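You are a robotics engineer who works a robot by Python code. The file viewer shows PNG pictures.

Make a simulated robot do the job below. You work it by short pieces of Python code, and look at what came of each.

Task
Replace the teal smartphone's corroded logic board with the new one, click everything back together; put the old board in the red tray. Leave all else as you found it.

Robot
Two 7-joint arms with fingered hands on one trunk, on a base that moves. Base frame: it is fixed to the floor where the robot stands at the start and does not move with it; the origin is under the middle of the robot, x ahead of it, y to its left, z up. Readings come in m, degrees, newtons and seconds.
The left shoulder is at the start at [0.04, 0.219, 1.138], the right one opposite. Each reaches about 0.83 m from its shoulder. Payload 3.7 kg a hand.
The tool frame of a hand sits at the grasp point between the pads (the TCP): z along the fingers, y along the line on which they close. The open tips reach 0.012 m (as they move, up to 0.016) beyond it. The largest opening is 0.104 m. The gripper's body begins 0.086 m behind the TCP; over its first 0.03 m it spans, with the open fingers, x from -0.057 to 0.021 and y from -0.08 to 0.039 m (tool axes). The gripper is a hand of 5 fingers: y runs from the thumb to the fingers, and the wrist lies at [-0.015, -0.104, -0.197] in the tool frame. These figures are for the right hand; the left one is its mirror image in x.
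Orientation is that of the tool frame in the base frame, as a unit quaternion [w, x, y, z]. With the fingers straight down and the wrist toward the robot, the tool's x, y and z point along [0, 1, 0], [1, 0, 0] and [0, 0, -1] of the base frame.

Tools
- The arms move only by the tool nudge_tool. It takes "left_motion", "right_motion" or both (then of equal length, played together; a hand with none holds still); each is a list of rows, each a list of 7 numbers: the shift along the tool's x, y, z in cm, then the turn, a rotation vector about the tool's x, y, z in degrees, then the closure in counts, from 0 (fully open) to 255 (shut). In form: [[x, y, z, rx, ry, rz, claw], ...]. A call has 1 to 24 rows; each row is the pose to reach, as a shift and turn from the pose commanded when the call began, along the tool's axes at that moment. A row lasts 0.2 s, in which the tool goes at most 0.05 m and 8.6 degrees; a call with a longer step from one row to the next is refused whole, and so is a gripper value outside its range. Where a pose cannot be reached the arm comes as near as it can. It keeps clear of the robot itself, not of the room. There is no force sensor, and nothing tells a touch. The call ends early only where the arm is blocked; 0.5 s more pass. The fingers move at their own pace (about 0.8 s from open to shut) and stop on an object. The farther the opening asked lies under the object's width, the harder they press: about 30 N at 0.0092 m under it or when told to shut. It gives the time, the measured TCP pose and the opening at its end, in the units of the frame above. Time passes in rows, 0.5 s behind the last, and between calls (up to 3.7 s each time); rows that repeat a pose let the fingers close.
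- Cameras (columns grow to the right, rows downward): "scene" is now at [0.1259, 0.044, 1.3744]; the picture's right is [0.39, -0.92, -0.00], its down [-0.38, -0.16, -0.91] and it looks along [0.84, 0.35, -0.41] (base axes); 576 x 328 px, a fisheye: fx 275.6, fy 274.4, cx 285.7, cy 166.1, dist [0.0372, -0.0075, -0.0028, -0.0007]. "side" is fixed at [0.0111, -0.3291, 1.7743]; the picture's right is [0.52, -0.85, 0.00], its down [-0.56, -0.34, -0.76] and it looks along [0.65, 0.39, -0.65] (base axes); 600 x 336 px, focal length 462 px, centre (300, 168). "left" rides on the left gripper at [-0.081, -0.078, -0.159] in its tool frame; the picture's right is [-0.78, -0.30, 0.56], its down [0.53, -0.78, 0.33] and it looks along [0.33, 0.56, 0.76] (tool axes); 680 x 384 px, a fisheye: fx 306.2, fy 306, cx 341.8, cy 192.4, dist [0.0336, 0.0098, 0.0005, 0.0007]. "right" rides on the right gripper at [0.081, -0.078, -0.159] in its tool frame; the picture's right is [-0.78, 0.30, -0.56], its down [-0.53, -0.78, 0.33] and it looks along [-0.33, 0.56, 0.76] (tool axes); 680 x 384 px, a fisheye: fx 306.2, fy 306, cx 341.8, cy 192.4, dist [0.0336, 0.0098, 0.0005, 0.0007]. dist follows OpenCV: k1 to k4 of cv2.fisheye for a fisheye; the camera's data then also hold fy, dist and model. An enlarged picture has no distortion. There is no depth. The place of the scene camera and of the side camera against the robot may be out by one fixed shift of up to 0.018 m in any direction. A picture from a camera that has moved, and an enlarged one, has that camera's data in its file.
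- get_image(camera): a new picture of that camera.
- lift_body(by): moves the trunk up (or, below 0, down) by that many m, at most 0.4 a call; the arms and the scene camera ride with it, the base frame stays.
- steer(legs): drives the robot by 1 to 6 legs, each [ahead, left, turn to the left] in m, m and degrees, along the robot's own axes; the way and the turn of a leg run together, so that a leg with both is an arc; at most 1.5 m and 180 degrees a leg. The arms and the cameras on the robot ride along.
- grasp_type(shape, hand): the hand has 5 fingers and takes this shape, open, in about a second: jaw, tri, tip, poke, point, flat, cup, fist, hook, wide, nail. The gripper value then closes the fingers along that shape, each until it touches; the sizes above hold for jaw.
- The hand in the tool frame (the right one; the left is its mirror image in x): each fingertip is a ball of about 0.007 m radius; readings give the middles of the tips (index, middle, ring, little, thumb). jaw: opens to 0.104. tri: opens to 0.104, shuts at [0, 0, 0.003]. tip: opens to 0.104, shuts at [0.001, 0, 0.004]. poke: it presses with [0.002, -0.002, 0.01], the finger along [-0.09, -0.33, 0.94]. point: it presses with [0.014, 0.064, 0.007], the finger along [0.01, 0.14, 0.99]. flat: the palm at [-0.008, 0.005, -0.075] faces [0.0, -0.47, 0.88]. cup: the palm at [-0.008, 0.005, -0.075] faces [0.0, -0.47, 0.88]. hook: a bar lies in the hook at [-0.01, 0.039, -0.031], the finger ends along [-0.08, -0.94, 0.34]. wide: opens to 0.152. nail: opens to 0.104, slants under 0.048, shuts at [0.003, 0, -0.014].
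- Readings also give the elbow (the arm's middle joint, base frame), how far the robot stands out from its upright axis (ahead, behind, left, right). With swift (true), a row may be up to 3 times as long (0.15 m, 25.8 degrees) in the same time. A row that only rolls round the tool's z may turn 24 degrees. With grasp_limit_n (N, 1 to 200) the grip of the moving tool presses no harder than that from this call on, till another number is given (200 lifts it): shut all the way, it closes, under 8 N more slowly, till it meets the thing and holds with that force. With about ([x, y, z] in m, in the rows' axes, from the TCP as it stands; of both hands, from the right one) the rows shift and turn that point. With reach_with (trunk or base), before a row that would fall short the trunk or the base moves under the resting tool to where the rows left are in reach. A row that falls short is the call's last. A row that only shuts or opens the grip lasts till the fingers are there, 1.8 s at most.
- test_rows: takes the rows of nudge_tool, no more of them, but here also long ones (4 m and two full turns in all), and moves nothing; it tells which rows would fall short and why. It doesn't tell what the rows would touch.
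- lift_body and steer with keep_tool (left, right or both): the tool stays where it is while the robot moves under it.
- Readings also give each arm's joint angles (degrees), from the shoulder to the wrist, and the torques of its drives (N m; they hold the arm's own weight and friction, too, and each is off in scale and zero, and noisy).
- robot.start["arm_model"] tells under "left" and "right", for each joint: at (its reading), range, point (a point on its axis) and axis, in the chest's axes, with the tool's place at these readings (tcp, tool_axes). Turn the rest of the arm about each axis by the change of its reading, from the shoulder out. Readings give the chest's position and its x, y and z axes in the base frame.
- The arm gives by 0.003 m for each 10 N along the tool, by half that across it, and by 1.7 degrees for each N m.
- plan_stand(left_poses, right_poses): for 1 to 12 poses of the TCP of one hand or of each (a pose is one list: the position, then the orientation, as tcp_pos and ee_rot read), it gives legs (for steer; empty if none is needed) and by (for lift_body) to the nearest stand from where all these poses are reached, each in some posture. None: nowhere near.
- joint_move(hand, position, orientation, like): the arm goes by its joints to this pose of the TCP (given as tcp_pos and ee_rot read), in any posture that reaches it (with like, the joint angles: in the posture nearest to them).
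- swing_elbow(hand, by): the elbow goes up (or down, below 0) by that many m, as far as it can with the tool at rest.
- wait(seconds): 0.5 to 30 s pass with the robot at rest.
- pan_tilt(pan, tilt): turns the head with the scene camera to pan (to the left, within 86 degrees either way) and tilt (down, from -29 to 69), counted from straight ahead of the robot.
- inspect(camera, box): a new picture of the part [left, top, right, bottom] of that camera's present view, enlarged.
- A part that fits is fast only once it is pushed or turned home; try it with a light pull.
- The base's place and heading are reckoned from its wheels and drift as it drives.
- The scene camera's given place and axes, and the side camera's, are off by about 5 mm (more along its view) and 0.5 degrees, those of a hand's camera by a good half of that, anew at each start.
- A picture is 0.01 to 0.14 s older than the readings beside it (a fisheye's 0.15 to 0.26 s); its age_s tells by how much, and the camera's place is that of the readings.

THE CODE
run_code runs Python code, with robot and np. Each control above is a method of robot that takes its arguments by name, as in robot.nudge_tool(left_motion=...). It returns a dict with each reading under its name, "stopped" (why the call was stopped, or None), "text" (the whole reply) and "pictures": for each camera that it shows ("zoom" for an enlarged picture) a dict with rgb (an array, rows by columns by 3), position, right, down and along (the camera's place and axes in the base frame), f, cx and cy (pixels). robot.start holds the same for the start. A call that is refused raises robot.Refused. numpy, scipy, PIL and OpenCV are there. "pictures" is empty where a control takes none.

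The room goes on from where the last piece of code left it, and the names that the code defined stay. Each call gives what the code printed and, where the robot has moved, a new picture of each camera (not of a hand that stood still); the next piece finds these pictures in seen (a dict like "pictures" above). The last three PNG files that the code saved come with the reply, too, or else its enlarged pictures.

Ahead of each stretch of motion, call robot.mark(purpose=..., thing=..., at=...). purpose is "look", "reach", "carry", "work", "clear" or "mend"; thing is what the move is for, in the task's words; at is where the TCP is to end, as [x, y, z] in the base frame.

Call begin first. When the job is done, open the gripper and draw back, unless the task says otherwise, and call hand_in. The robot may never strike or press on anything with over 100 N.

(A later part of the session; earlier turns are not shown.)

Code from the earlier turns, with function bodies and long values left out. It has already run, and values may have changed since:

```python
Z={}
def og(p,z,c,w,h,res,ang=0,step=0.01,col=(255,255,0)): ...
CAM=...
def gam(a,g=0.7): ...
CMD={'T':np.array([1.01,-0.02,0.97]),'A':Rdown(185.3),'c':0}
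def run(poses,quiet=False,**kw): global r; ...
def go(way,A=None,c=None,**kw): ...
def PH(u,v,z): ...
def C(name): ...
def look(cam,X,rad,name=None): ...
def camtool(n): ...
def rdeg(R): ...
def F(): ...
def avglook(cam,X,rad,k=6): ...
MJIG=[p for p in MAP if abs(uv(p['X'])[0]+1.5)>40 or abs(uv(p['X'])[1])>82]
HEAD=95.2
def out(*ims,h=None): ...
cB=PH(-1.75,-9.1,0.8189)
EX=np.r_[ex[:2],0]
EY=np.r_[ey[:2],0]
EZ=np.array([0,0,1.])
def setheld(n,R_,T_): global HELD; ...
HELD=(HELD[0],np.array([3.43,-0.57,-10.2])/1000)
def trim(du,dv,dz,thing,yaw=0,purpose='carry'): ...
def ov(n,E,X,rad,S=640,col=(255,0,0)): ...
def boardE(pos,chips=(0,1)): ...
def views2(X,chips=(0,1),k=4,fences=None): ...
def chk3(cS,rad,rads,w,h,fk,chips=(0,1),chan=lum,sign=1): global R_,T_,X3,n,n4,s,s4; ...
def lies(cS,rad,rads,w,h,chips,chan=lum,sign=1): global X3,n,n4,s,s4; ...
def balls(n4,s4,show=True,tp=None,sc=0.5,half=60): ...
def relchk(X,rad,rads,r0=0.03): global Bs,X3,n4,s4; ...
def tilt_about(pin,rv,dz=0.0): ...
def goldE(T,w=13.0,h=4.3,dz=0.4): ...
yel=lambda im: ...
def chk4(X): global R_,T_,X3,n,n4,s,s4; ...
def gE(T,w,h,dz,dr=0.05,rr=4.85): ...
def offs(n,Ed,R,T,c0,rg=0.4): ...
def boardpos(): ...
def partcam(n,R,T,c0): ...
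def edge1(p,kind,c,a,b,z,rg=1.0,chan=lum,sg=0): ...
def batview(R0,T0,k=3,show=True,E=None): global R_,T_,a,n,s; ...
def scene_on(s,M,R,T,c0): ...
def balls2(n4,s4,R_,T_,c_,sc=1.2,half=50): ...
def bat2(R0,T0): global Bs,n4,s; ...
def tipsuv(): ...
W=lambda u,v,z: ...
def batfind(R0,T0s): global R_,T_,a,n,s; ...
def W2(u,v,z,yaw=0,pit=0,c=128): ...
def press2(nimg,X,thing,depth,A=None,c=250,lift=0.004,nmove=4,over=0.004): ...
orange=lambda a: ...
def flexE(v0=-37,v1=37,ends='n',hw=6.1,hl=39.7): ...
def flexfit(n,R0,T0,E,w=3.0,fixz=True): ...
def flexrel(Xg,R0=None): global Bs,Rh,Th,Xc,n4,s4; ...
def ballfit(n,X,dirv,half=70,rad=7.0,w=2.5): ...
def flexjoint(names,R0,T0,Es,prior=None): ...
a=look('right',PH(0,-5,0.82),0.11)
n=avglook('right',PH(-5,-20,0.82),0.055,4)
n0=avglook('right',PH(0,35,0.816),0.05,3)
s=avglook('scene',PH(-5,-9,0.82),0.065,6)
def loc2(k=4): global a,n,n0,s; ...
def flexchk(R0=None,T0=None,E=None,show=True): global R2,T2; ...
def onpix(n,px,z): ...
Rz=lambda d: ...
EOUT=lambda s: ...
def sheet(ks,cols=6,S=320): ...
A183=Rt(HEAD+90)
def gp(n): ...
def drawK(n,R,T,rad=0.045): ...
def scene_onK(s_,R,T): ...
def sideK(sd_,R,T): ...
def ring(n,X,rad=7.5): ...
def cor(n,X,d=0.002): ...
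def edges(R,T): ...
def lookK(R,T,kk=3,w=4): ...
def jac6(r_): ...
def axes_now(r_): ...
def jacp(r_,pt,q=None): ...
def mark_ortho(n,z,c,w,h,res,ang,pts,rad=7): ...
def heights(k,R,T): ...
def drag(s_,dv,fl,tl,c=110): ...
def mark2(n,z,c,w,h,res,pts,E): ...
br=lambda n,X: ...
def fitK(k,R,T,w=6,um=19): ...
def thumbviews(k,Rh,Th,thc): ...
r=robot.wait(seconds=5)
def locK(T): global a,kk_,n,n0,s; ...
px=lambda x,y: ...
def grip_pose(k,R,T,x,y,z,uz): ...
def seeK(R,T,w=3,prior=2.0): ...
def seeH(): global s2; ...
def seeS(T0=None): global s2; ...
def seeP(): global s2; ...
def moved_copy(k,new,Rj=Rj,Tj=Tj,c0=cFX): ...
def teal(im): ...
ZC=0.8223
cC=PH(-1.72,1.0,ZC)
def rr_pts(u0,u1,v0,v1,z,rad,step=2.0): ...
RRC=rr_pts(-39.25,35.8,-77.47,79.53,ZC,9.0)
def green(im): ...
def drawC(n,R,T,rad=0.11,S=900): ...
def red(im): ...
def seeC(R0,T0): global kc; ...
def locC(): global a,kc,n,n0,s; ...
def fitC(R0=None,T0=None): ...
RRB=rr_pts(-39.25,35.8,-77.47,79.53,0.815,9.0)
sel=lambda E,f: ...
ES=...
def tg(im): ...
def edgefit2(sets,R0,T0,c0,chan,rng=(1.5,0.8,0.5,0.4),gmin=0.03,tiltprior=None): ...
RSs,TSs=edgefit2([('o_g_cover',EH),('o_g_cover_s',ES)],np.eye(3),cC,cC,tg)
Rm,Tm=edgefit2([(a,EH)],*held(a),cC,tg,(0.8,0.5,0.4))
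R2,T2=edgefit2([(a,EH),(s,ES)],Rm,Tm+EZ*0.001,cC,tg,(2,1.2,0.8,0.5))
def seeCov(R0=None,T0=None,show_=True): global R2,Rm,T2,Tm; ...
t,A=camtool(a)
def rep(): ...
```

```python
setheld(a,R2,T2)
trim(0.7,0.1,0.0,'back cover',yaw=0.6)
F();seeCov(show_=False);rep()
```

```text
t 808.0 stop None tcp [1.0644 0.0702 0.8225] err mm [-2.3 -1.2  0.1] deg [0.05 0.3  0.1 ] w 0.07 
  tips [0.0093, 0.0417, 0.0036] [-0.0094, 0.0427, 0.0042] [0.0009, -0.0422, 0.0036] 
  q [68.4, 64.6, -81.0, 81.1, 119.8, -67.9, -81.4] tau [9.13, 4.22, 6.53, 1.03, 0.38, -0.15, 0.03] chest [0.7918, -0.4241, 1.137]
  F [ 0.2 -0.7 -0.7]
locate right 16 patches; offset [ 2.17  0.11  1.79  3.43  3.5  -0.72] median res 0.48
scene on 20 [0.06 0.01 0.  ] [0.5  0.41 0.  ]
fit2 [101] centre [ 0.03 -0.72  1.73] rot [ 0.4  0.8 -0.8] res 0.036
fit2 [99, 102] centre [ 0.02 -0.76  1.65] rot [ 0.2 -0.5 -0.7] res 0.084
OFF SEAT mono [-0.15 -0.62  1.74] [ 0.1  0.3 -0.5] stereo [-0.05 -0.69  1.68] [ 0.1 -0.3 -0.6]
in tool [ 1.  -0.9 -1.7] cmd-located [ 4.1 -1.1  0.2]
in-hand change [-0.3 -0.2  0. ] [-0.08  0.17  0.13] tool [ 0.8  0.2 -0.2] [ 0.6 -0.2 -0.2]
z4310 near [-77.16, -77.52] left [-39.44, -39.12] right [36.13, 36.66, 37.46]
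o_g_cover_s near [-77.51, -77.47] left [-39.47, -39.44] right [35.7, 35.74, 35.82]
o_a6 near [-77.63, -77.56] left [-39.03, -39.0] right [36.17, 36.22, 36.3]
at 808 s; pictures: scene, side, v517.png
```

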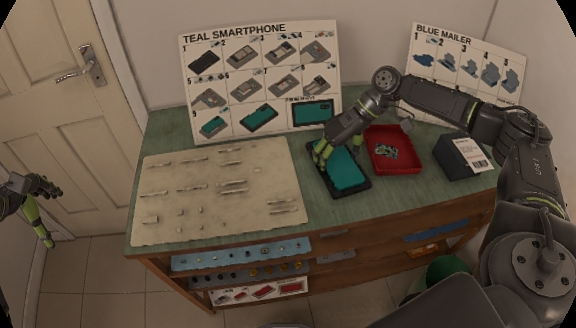

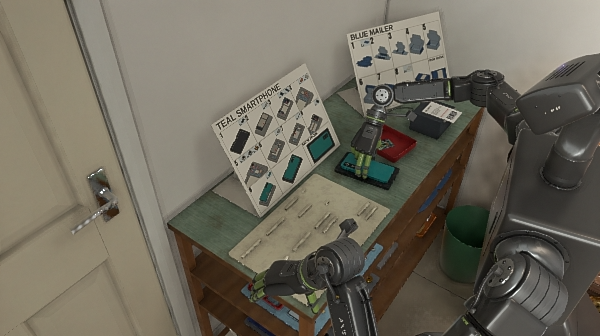

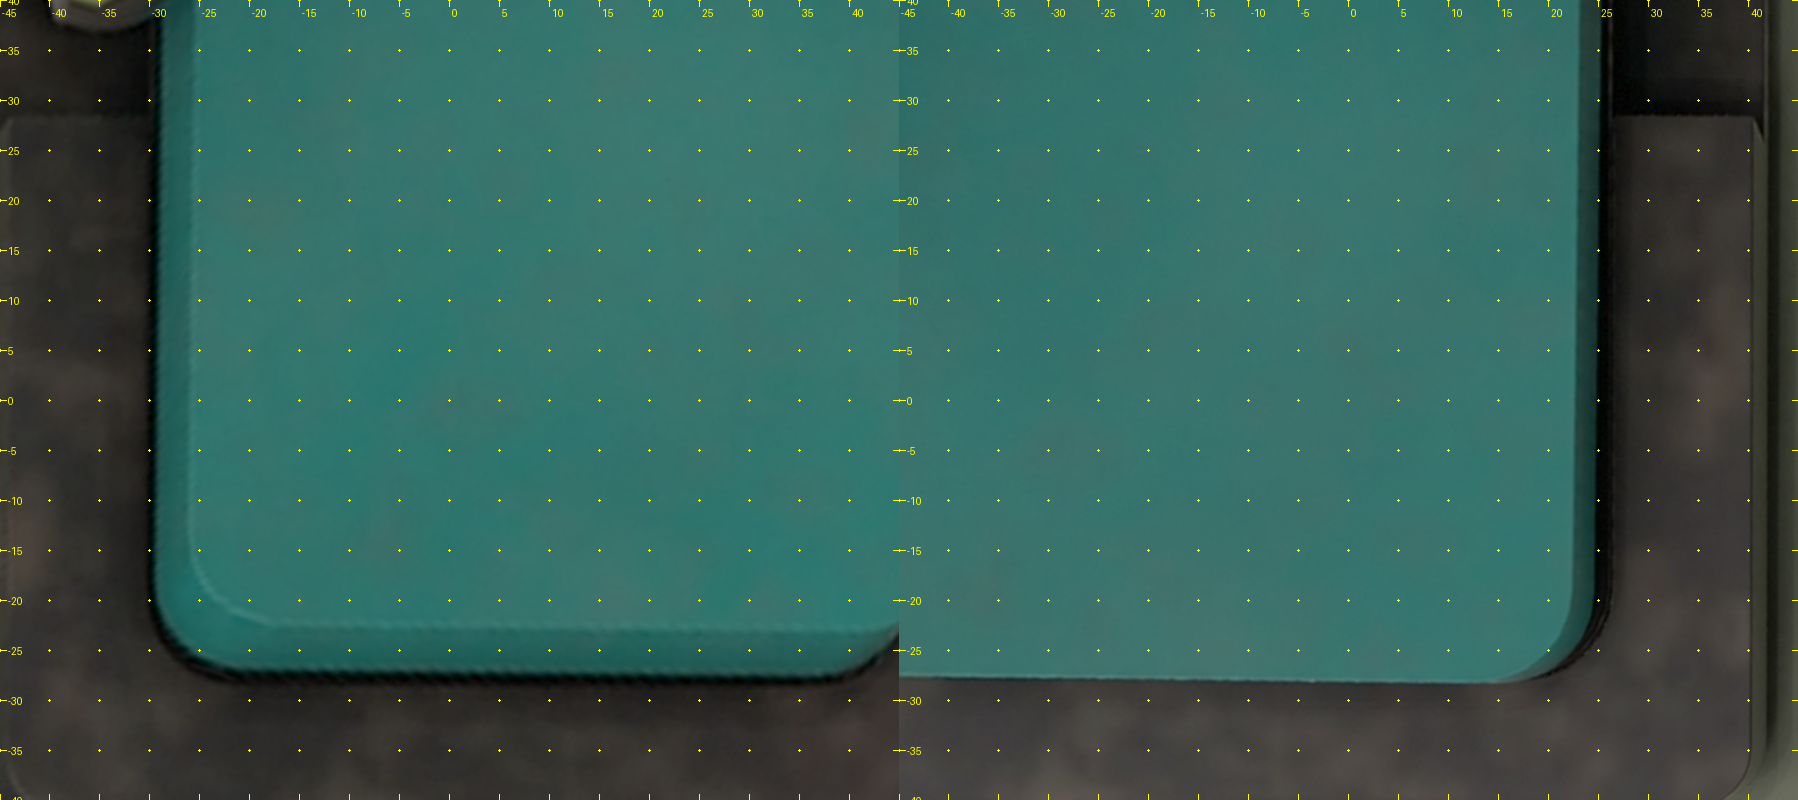

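```python
setheld(a,R2,T2)
trim(0.1,0.65,0.0,'back cover',yaw=0.55)
F();seeCov(show_=False);rep()
```

```text
t 808.5 stop None tcp [1.0646 0.0707 0.822 ] err mm [-2.2 -1.4 -0.4] deg [-0.19  0.21  0.03] w 0.0689 
  tips [0.0093, 0.0417, 0.0036] [-0.0094, 0.0427, 0.0042] [0.0001, -0.0426, 0.0035] 
  q [68.4, 64.2, -80.9, 80.5, 119.9, -68.4, -82.0] tau [10.08, 4.43, 7.19, 0.89, 0.57, -0.01, -0.05] chest [0.7919, -0.4243, 1.137]
  F [ 0.1 -0.   0.9]
locate right 15 patches; offset [ 0.15 -1.15  1.45 -0.64  7.96  5.38] median res 0.51
scene on 20 [ 0.05 -0.02  0.  ] [0.57 0.42 0.  ]
fit2 [100] centre [ 0.01 -0.61  1.55] rot [ 0.6  0.7 -0.6] res 0.041
fit2 [97, 102] centre [ 0.11 -0.66  1.65] rot [ 0.3 -0.7 -0.6] res 0.099
OFF SEAT mono [-0.16 -0.51  1.56] [ 0.2  0.2 -0.3] stereo [ 0.04 -0.58  1.68] [ 0.2 -0.5 -0.4]
in tool [ 0.7 -0.9 -2. ] cmd-located [ 4.1 -0.3  0.5]
in-hand change [ 0.1 -0.4  0.1] [-0.02  0.27  0.29] tool [ 0.7  0.3 -0.1] [ 0.6 -0.2  0.3]
z4325 near [-77.23, -77.43] left [-39.36, -39.04] right [36.37, 36.86, 37.62]
o_g_cover_s near [-77.51, -77.47] left [-39.47, -39.44] right [35.7, 35.74, 35.82]
o_a6 near [-77.63, -77.56] left [-39.03, -39.0] right [36.17, 36.22, 36.3]
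at 809 s; pictures: scene, side, v518.png
```

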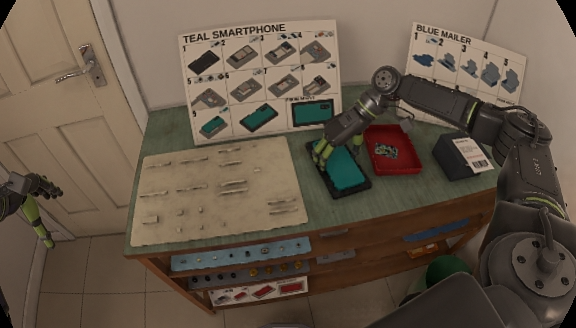

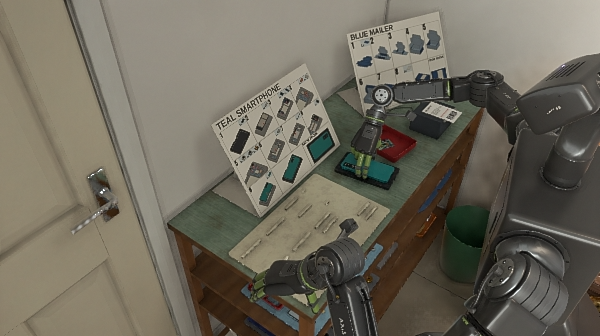

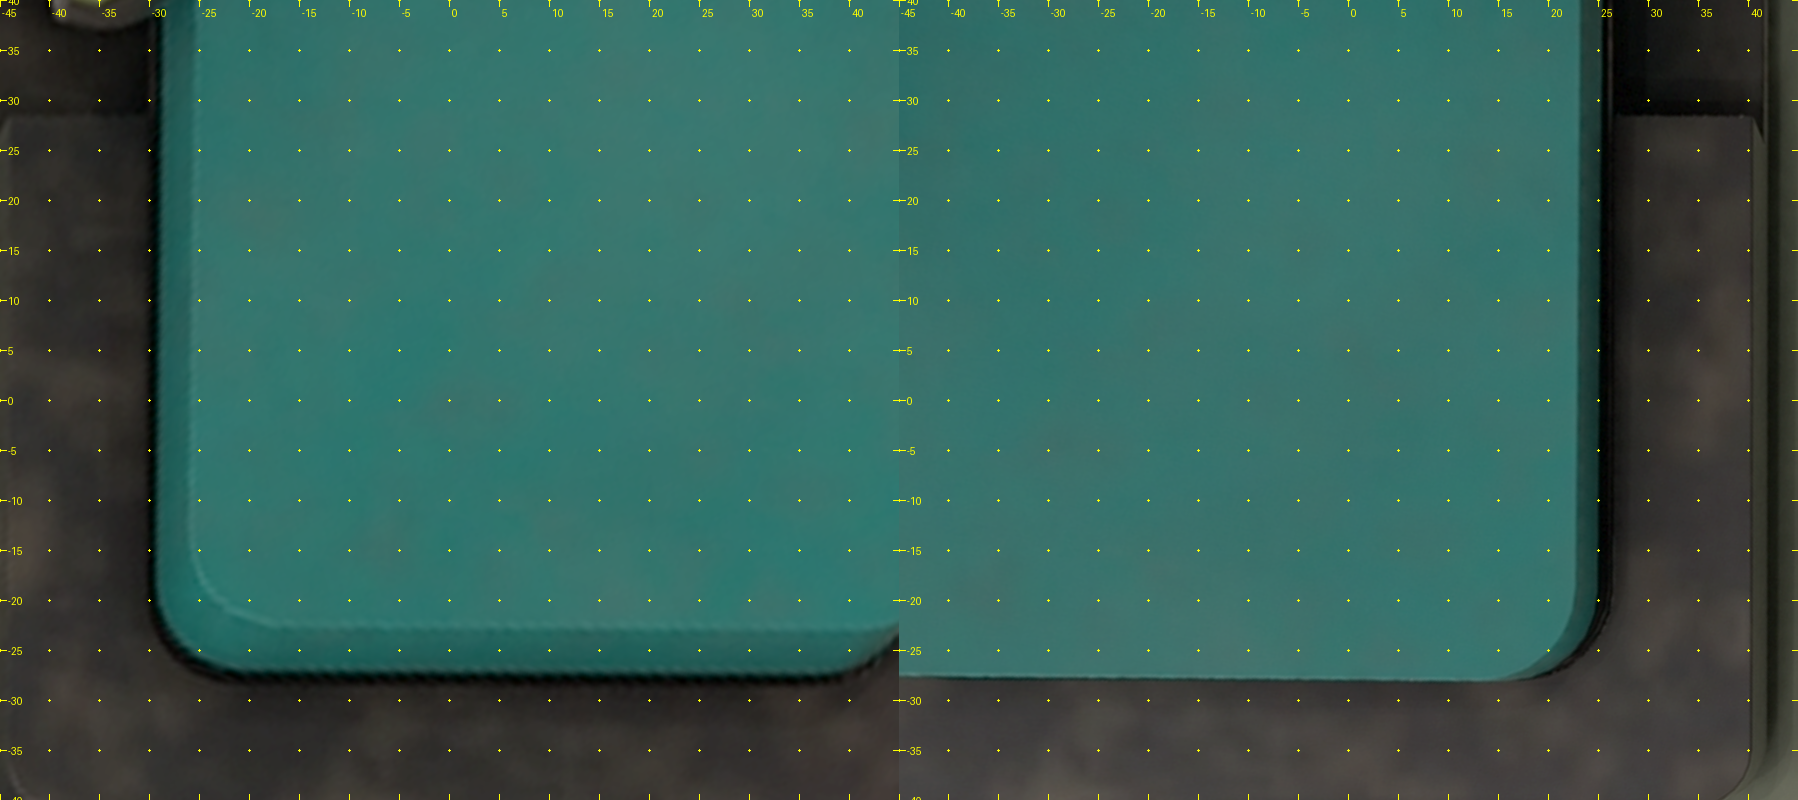

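```python
setheld(a,R2,T2)
trim(0.0,0.5,-0.3,'back cover',yaw=0.35)
F();seeCov(show_=False);rep()
```

```text
t 809.1 stop None tcp [1.0654 0.0715 0.8222] err mm [-1.3 -1.1  0.1] deg [-0.03  0.21  0.01] w 0.0689 
  tips [0.0093, 0.0417, 0.0036] [-0.0094, 0.0427, 0.0042] [0.0008, -0.042, 0.0027] 
  q [68.4, 63.8, -80.9, 79.9, 120.0, -69.0, -82.5] tau [10.48, 4.42, 7.14, 0.65, 0.48, 0.14, -0.12] chest [0.7919, -0.4245, 1.137]
  F [0.3 0.8 0.6]
locate right 17 patches; offset [ 0.65 -1.46  2.11  0.67  5.23  5.11] median res 0.49
scene on 20 [-0.02 -0.04  0.  ] [0.42 0.51 0.  ]
fit2 [101] centre [0.12 0.1  1.12] rot [-0.   0.4 -0. ] res 0.041
fit2 [100, 102] centre [0.29 0.06 1.47] rot [-0.  -0.4 -0.2] res 0.083
OFF SEAT mono [-0.06  0.19  1.14] [-0.4 -0.1  0.2] stereo [0.22 0.14 1.5 ] [-0.1 -0.2 -0. ]
in tool [ 0.7 -1.  -2.3] cmd-located [ 4.  -0.5  0.6]
in-hand change [-0.   0.5 -0.2] [ 0.07 -0.01  0.3 ] tool [0.5 0.2 0.4] [ 0.6 -0.1  0.7]
z4340 near [-76.4, -76.44] left [-38.56, -38.48] right [36.89, 37.02, 37.22]
o_g_cover_s near [-77.51, -77.47] left [-39.47, -39.44] right [35.7, 35.74, 35.82]
o_a6 near [-77.63, -77.56] left [-39.03, -39.0] right [36.17, 36.22, 36.3]
at 809 s; pictures: scene, side, v519.png
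```

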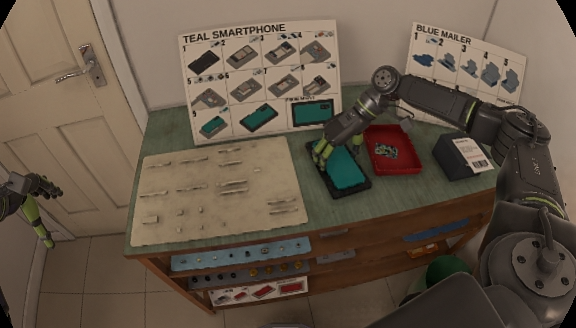

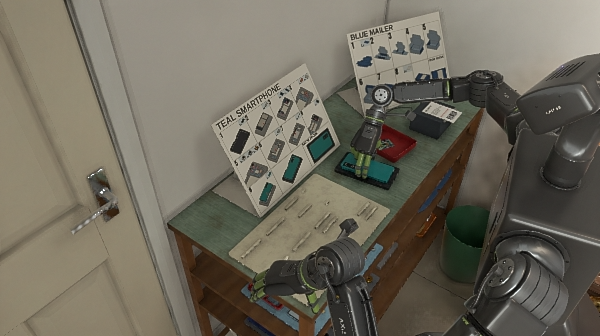

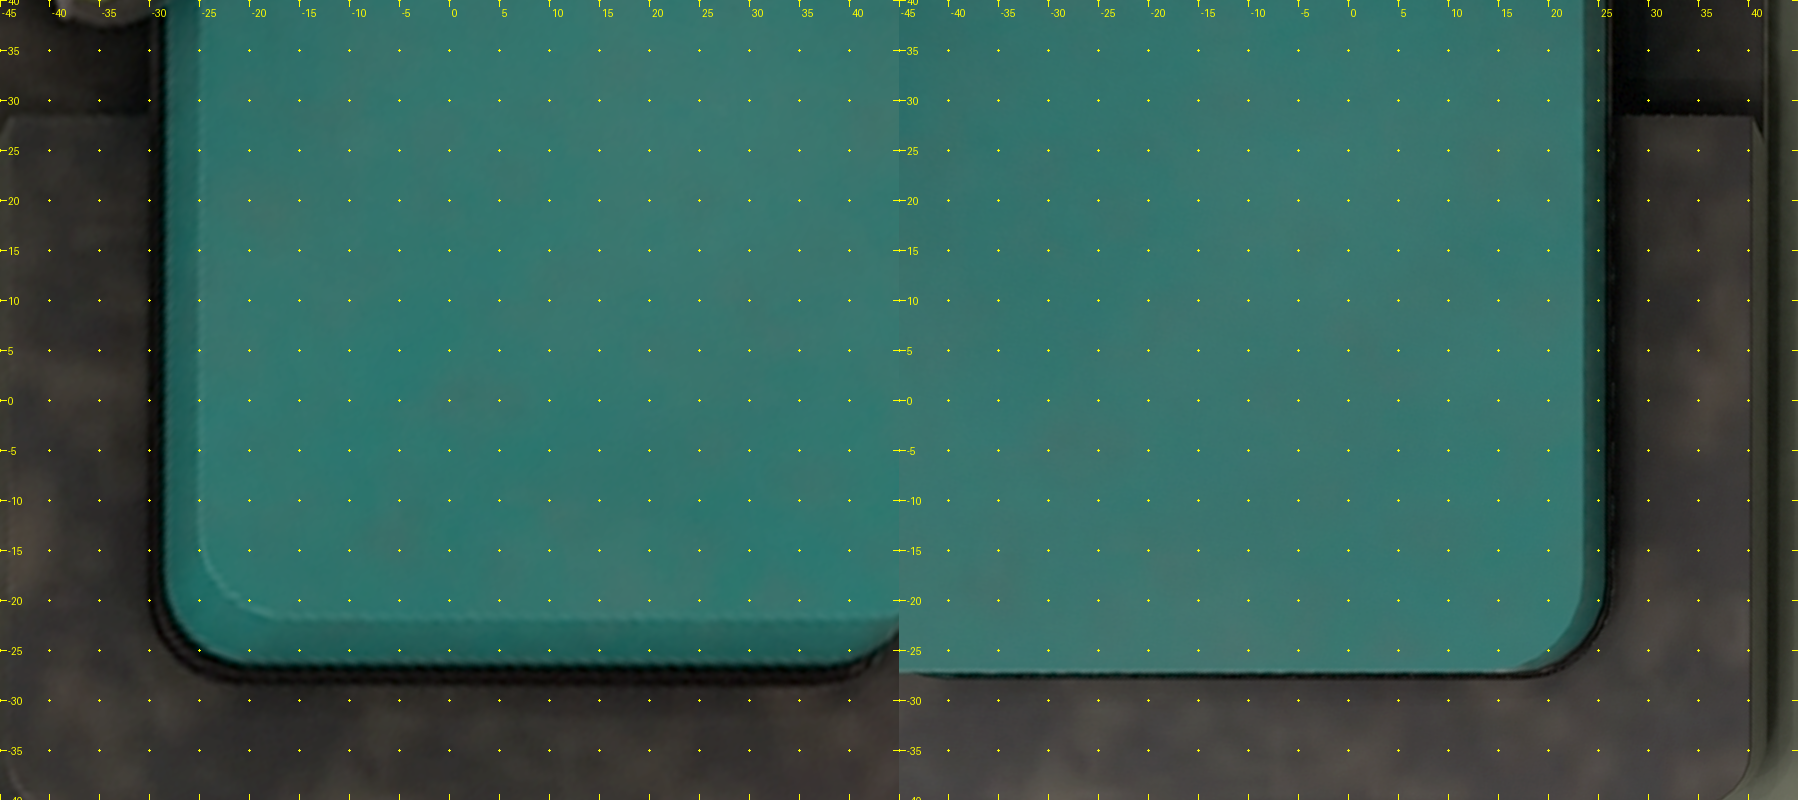

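```python
setheld(a,R2,T2)
P=CMD['T']-EZ*0.0045
robot.mark(purpose='work',thing='back cover',at=[float(x) for x in P])
go([P],None,None,n=4)
F();seeCov(R2,T2-EZ*0.0007,show_=False);rep()
```

```text
t 810.2 stop None tcp [1.0636 0.0722 0.8203] err mm [-3.1 -0.4  2.7] deg [-0.11  0.29  0.08] w 0.069 
  tips [0.0087, 0.0423, 0.0049] [-0.0094, 0.0427, 0.0042] [0.0008, -0.042, 0.0027] 
  q [68.1, 63.6, -80.7, 79.4, 120.1, -68.9, -82.9] tau [8.82, 4.05, 6.06, 0.16, -0.14, 0.8, -0.19] chest [0.7899, -0.4242, 1.1367]
  F [-0.2  3.6 -5.1]
locate right 16 patches; offset [ 0.8   0.53  1.1   2.17  1.36 -1.17] median res 0.54
scene on 21 [0.03 0.01 0.  ] [0.45 0.5  0.  ]
fit2 [99] centre [-0.04 -0.19 -0.25] rot [ 0.4  0.4 -0.3] res 0.049
fit2 [102, 102] centre [ 0.08 -0.21  0.05] rot [ 0.  -0.3 -0.2] res 0.056
OFF SEAT mono [-0.21 -0.1  -0.23] [-0. -0. -0.] stereo [ 0.01 -0.13  0.07] [-0.  -0.1 -0.1]
in tool [ 1.5 -0.7 -2.6] cmd-located [ 4.  -1.  -2.1]
in-hand change [-0.   0.  -0.5] [-0.21 -0.79  0.34] tool [0.5 0.2 0.9] [ 0.6 -0.1  0.7]
z4355 near [-77.6, -77.67] left [-39.43, -39.31] right [35.74, 35.94, 36.14]
o_g_cover_s near [-77.51, -77.47] left [-39.47, -39.44] right [35.7, 35.74, 35.82]
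o_a6 near [-77.63, -77.56] left [-39.03, -39.0] right [36.17, 36.22, 36.3]
at 810 s; pictures: scene, side, v520.png
```

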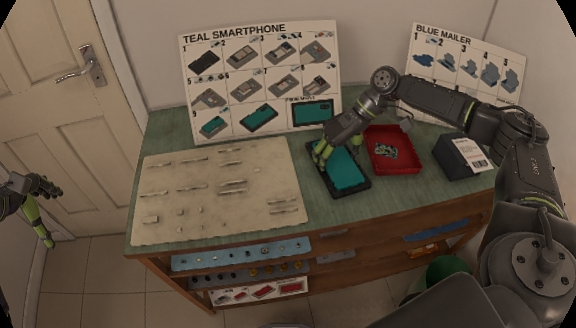

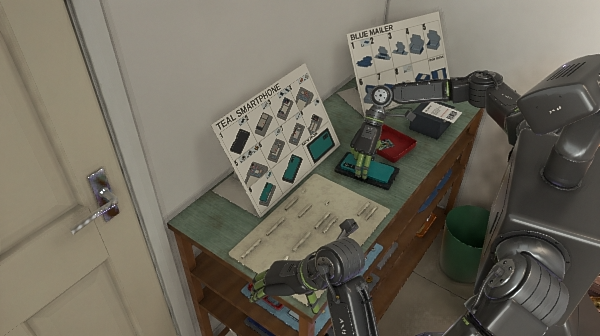

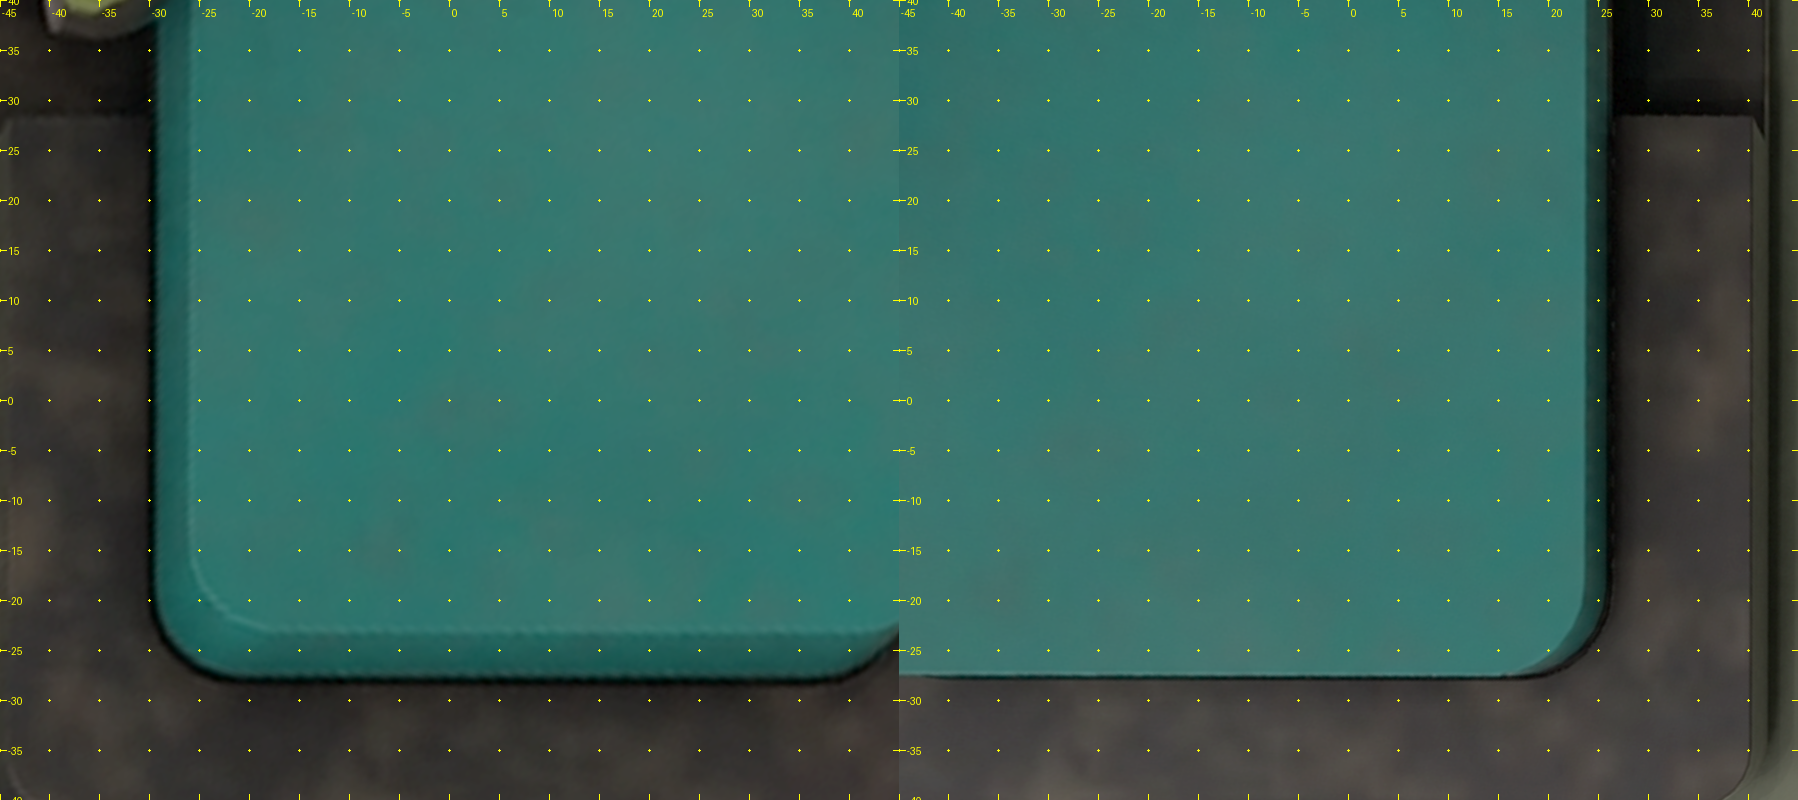

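```python
setheld(a,R2,T2)
Pn=CMD['T']+EZ*0.003   # neutral at the seat
P=CMD['T']-EZ*0.0035-EY*0.001+EX*0.0003
robot.mark(purpose='work',thing='back cover',at=[float(x) for x in P])
go([P],None,None,n=3)
F();seeCov(R2,T2,show_=False);rep()
```

```text
t 811.1 stop None tcp [1.0649 0.0702 0.8202] err mm [-2.2 -1.4  6.1] deg [0.04 0.46 0.09] w 0.0678 
  tips [0.0093, 0.0423, 0.004] [-0.0094, 0.0427, 0.0042] [0.0008, -0.042, 0.0027] 
  q [67.8, 63.7, -80.6, 79.6, 120.1, -68.5, -83.0] tau [6.23, 4.55, 4.04, 0.62, -0.42, 0.46, -0.25] chest [0.7897, -0.4245, 1.1368]
  F [-0.8  2.1 -9.9]
locate right 16 patches; offset [ 1.2   0.39  2.19  4.24 -0.53  0.22] median res 0.54
scene on 21 [0.03 0.02 0.  ] [0.48 0.48 0.  ]
fit2 [101] centre [-0.   -0.18 -0.24] rot [ 0.4  0.6 -0.3] res 0.055
fit2 [102, 101] centre [ 0.09 -0.21  0.06] rot [ 0.  -0.4 -0.2] res 0.068
OFF SEAT mono [-0.17 -0.09 -0.22] [ 0.1  0.1 -0. ] stereo [ 0.02 -0.13  0.08] [-0.1 -0.2 -0. ]
in tool [ 1.4 -1.  -3.3] cmd-located [ 4.5 -1.9 -5. ]
in-hand change [-0.2 -0.1  0.1] [0.24 0.14 0.62] tool [0.7 0.3 0.8] [ 0.6 -0.1  0.7]
z4370 near [-77.6, -77.64] left [-39.4, -39.31] right [35.81, 35.94, 36.18]
o_g_cover_s near [-77.51, -77.47] left [-39.47, -39.44] right [35.7, 35.74, 35.82]
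o_a6 near [-77.63, -77.56] left [-39.03, -39.0] right [36.17, 36.22, 36.3]
at 811 s; pictures: scene, side, v521.png
```

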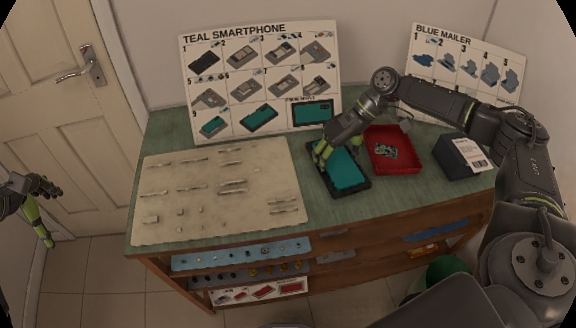

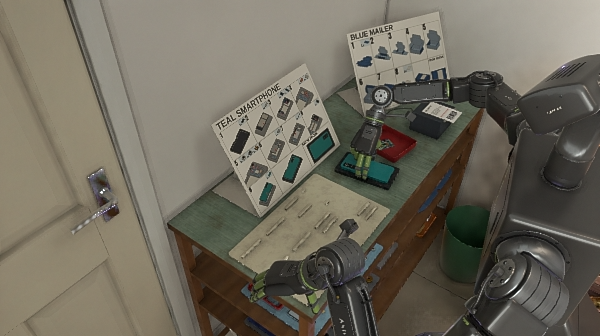

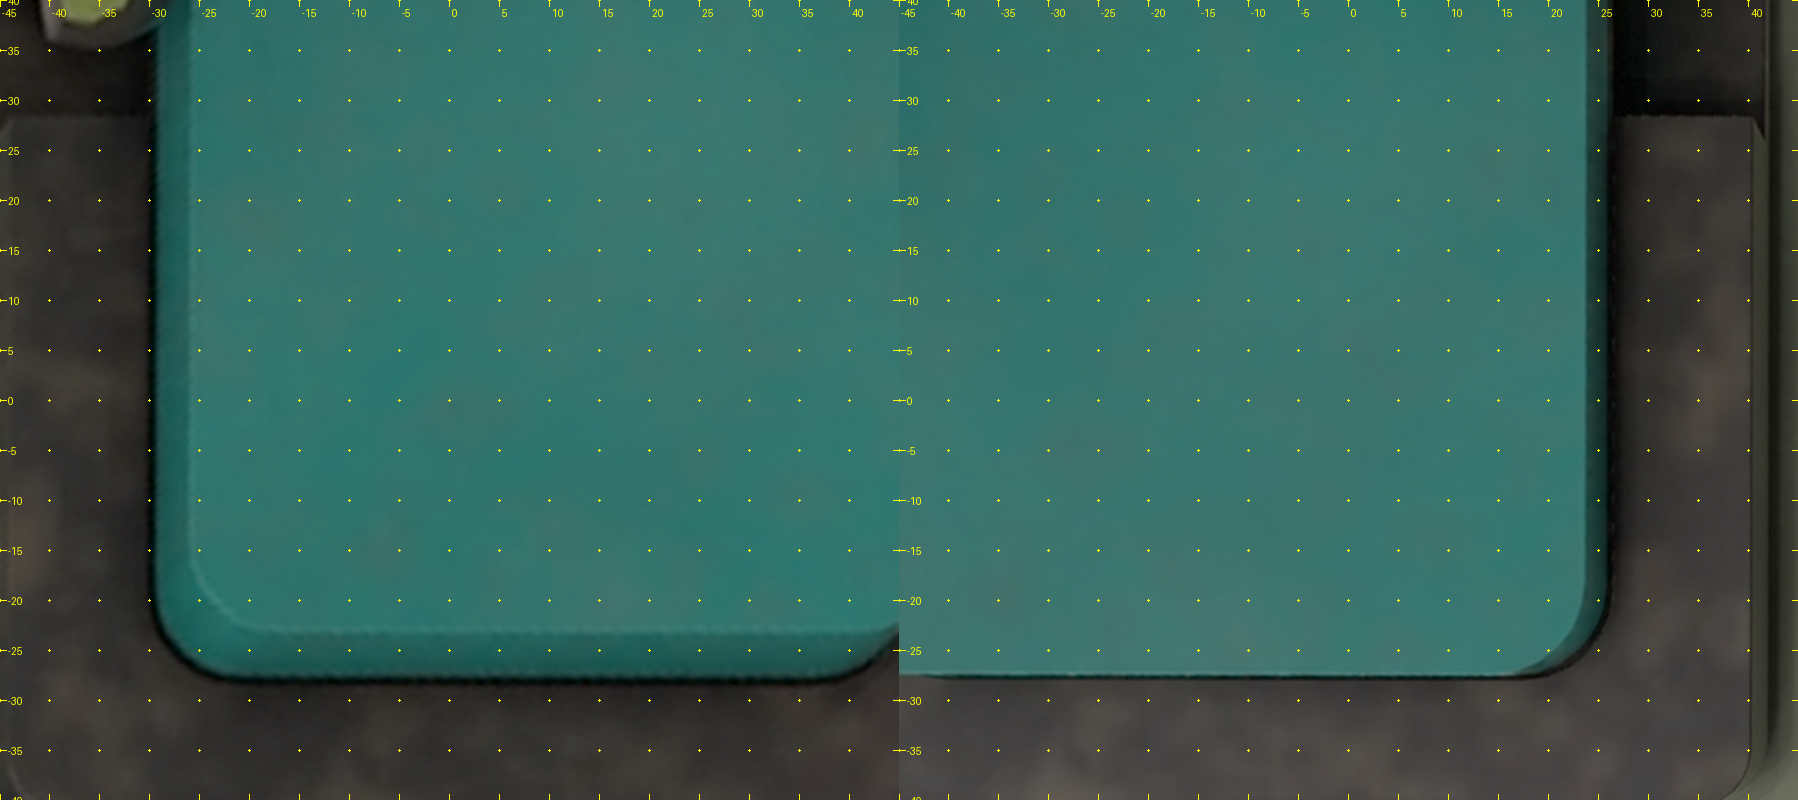

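```python
setheld(a,R2,T2)
P=CMD['T']+EZ*0.008+EY*0.0007-EX*0.0003
robot.mark(purpose='work',thing='back cover',at=[float(x) for x in P])
go([P],None,None,n=5)
F();seeCov(R2,T2,show_=False);rep()
```

```text
t 812.4 stop None tcp [1.0638 0.0711 0.8206] err mm [-2.9 -1.2 -1.5] deg [-0.2   0.37  0.01] w 0.0678 
  tips [0.0093, 0.0435, 0.0038] [-0.0094, 0.0427, 0.0042] [0.0008, -0.042, 0.0027] 
  q [68.0, 63.9, -80.5, 80.0, 119.9, -68.9, -82.4] tau [11.77, 5.32, 8.45, 0.49, 0.41, 0.22, -0.1] chest [0.791, -0.4232, 1.1366]
  F [2.2 1.4 3.9]
locate right 15 patches; offset [ 1.76 -0.56  1.92  1.97  0.79 -1.49] median res 0.55
scene on 21 [0.02 0.02 0.  ] [0.43 0.5  0.  ]
fit2 [100] centre [ 0.05 -0.17  0.04] rot [ 0.4  0.3 -0.3] res 0.038
fit2 [101, 102] centre [ 0.06 -0.2   0.18] rot [ 0.1 -0.3 -0.2] res 0.078
OFF SEAT mono [-0.12 -0.07  0.06] [ 0.  -0.2 -0. ] stereo [-0.01 -0.13  0.21] [ 0.1 -0.1 -0. ]
in tool [ 0.9 -0.5 -2. ] cmd-located [ 3.8 -0.8  1.6]
in-hand change [0.3 0.3 0.1] [-0.46  0.41 -1.29] tool [0.5 0.1 0.7] [ 0.6 -0.1  0.7]
z4385 near [-77.64, -77.68] left [-39.4, -39.31] right [35.81, 35.97, 36.18]
o_g_cover_s near [-77.51, -77.47] left [-39.47, -39.44] right [35.7, 35.74, 35.82]
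o_a6 near [-77.63, -77.56] left [-39.03, -39.0] right [36.17, 36.22, 36.3]
at 812 s; pictures: scene, side, v522.png
```

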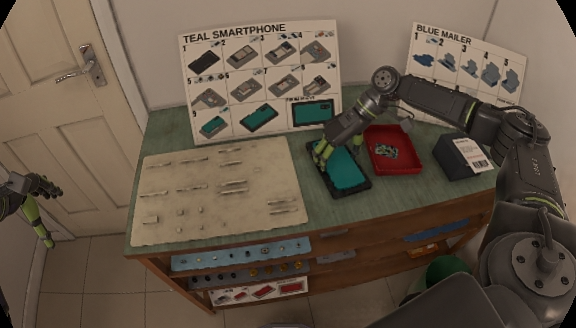

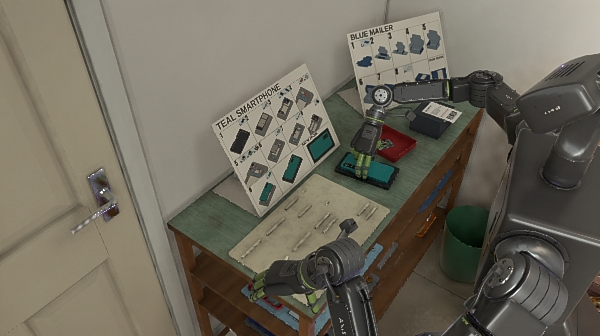

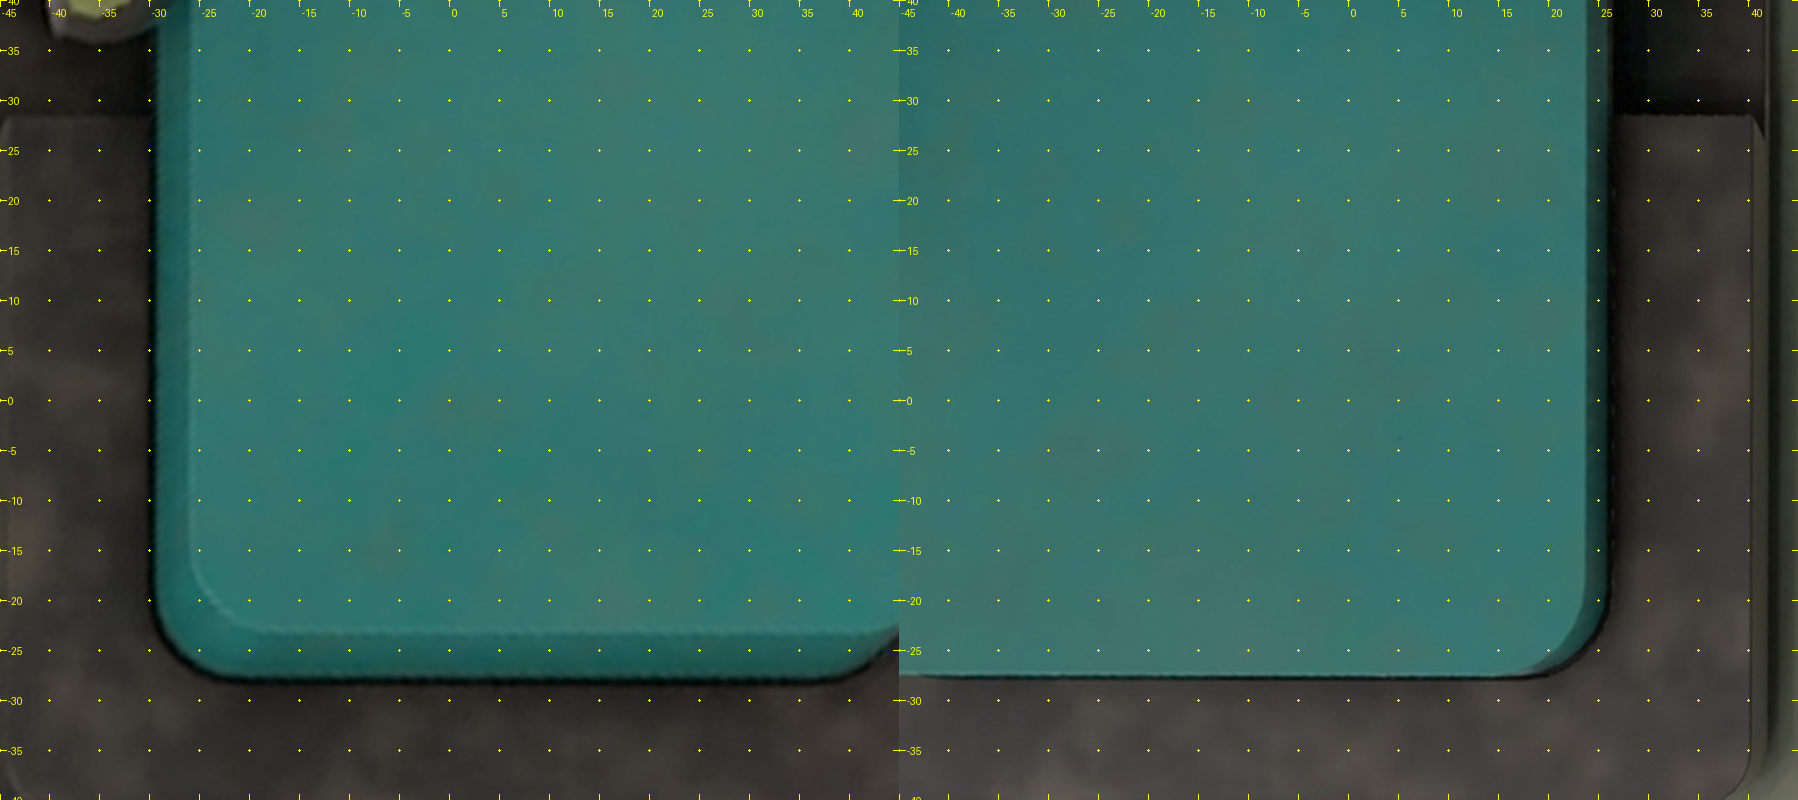

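```python
P0=CMD['T']-EZ*0.0015;A_=CMD['A']
P=P0+EZ*0.13-EY*0.05+EX*0.09
robot.mark(purpose='clear',thing='back cover',at=[float(x) for x in P])
run([(P0,A_,255),(P0,A_,40)],quiet=True)
print(r['right_fingertips'][0],r['right_fingertips'][4])
go([P0+EZ*0.075,P],None,0,n=10,cl=(0.3,0.9),rad=0.05)
s=avglook('scene',PH(-3,0,0.82),0.115,6);scene_on(s,MJIG,np.eye(3),cB,cB)
ESF=sel(RRB['l'],lambda u,v:True)+RRB['nl']+RRB['n']+RRB['nr'][:3]+RRC['r']+RRC['fl'][:4]+RRC['f']+RRC['fr']
for k in (s,'o_g_cover_s','o_a6'):
    p=C(k);print(k,'near',[edge1(p,'v',-76.8,u,u+15,0.815,2.0,green,1)[0] for u in(-28,8)],'left',[edge1(p,'u',-38.6,v,v+12,0.815,2.0,green,1)[0] for v in(-66,-38,55)],'right',[edge1(p,'u',36.3,v,v+12,ZC,2.0,green,-1)[0] for v in(-66,-28,30)],'far',[edge1(p,'v',79.8,u,u+8,ZC,2.0,green,-1) for u in(-29,15)])
out(drawC(s,RSs,TSs),ov(look('scene',np.array([1.19,0.07,0.81]),0.1),[],np.array([1.19,0.07,0.81]),0.1,900))
```

```text
[0.0091, 0.0501, 0.0036] [-0.0003, -0.0525, 0.0036]
t 816.3 stop None tcp [1.159  0.0249 0.9495] err mm [-0.5 -2.6 -1.1] deg [-0.03  0.37  0.01] w 0.1016 
  tips [0.0088, 0.0589, 0.0022] [-0.0088, 0.0587, 0.0043] [0.0005, -0.0597, 0.0023] 
  q [78.0, 78.8, -73.7, 84.0, 123.9, -88.6, -81.9] tau [7.76, 2.91, 7.09, 0.39, 0.5, -0.02, 0.02] chest [0.7912, -0.4242, 1.138]
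scene on 22 [-0.   -0.02  0.  ] [0.36 0.4  0.  ]
z4392 near [-77.59, -77.63] left [-39.39, -39.27, -38.87] right [35.78, 35.94, 36.17] far [(79.84, -0.17), (79.8, -0.16)]
o_g_cover_s near [-77.51, -77.47] left [-39.47, -39.44, -39.16] right [35.7, 35.74, 35.82] far [(79.88, -0.18), (79.44, -0.0)]
o_a6 near [-77.63, -77.56] left [-39.03, -39.0, -38.84] right [36.17, 36.22, 36.3] far [(81.38, -0.0), (79.84, -0.0)]
at 816 s; pictures: scene, right, side, v523.png
```

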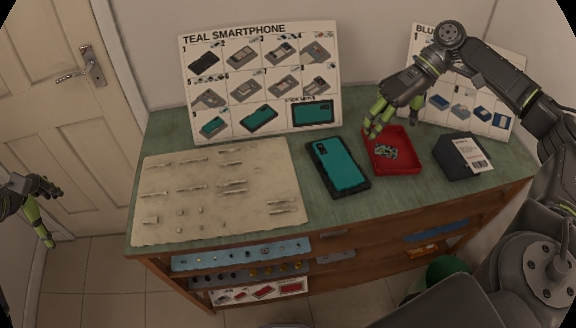

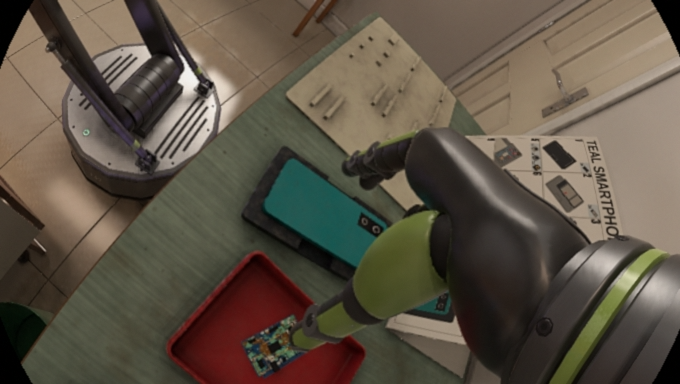

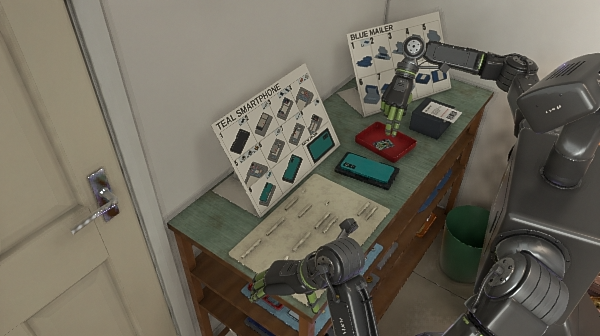

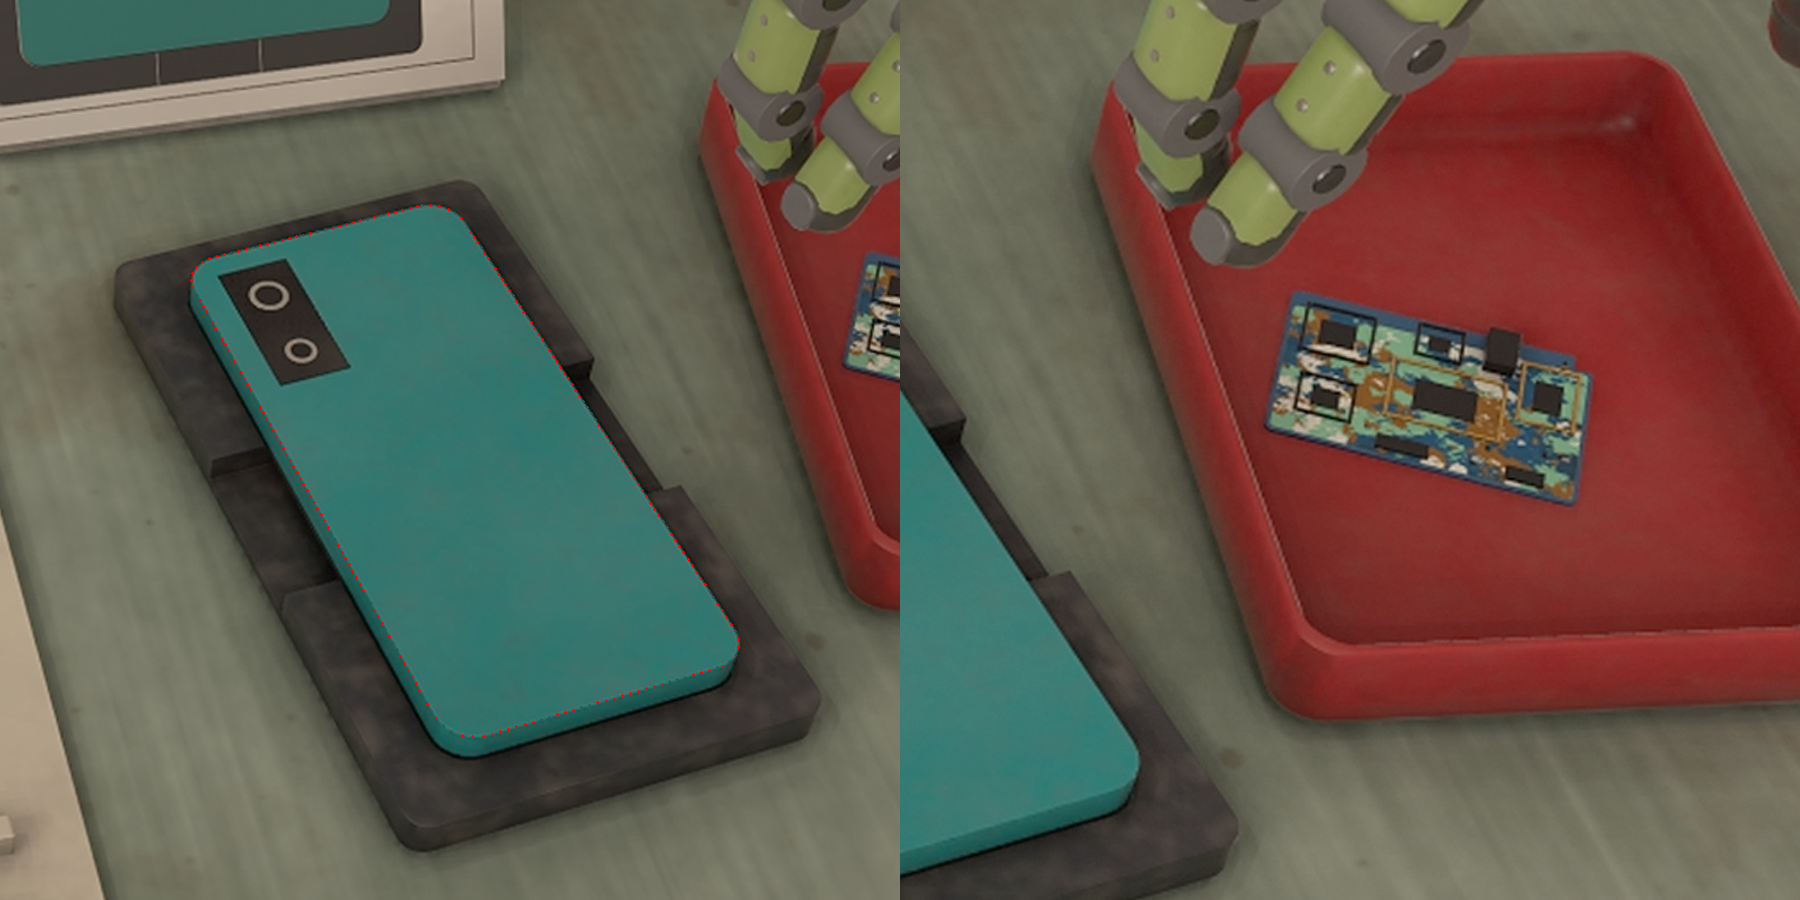

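```python
k1=look('scene',np.array([0.81,0.07,0.81]),0.26)
sd=robot.get_image(camera='side')['pictures']['side']['rgb']
out(gam(Z[k1]['rgb']),gam(sd),h=700)
print([(k,Z[k]['rgb'].shape,np.round(Z[k]['position'],3).tolist()) for k in ['s1','r1','d1','d2','c1','p1','m1','t1']])
fs=[k for k in Z if k.startswith('f') and CAM.get(k)=='scene'];print(fs[:3],fs[-1])
out(np.vstack([gam(Z[fs[0]]['rgb']),gam(Z[fs[-1]]['rgb'])]).repeat(2,0).repeat(2,1))
out(gam(robot.start['pictures']['side']['rgb']),gam(robot.start['pictures']['scene']['rgb']),h=500)
```

```text
scaled by 0.9846
[('s1', (576, 576, 3), [0.126, 0.044, 1.374]), ('r1', (680, 680, 3), [0.417, -0.045, 1.145]), ('d1', (336, 600, 3), [0.011, -0.329, 1.774]), ('d2', (336, 600, 3), [0.011, -0.329, 1.774]), ('c1', (680, 680, 3), [0.788, -0.002, 1.144]), ('p1', (576, 576, 3), [0.811, -0.315, 1.328]), ('m1', (576, 576, 3), [0.811, -0.315, 1.328]), ('t1', (680, 680, 3), [1.096, -0.093, 1.129])]
['f4', 'f9', 'f16'] f4391
at 816 s; pictures: v524.png, v525.png, v526.png
```

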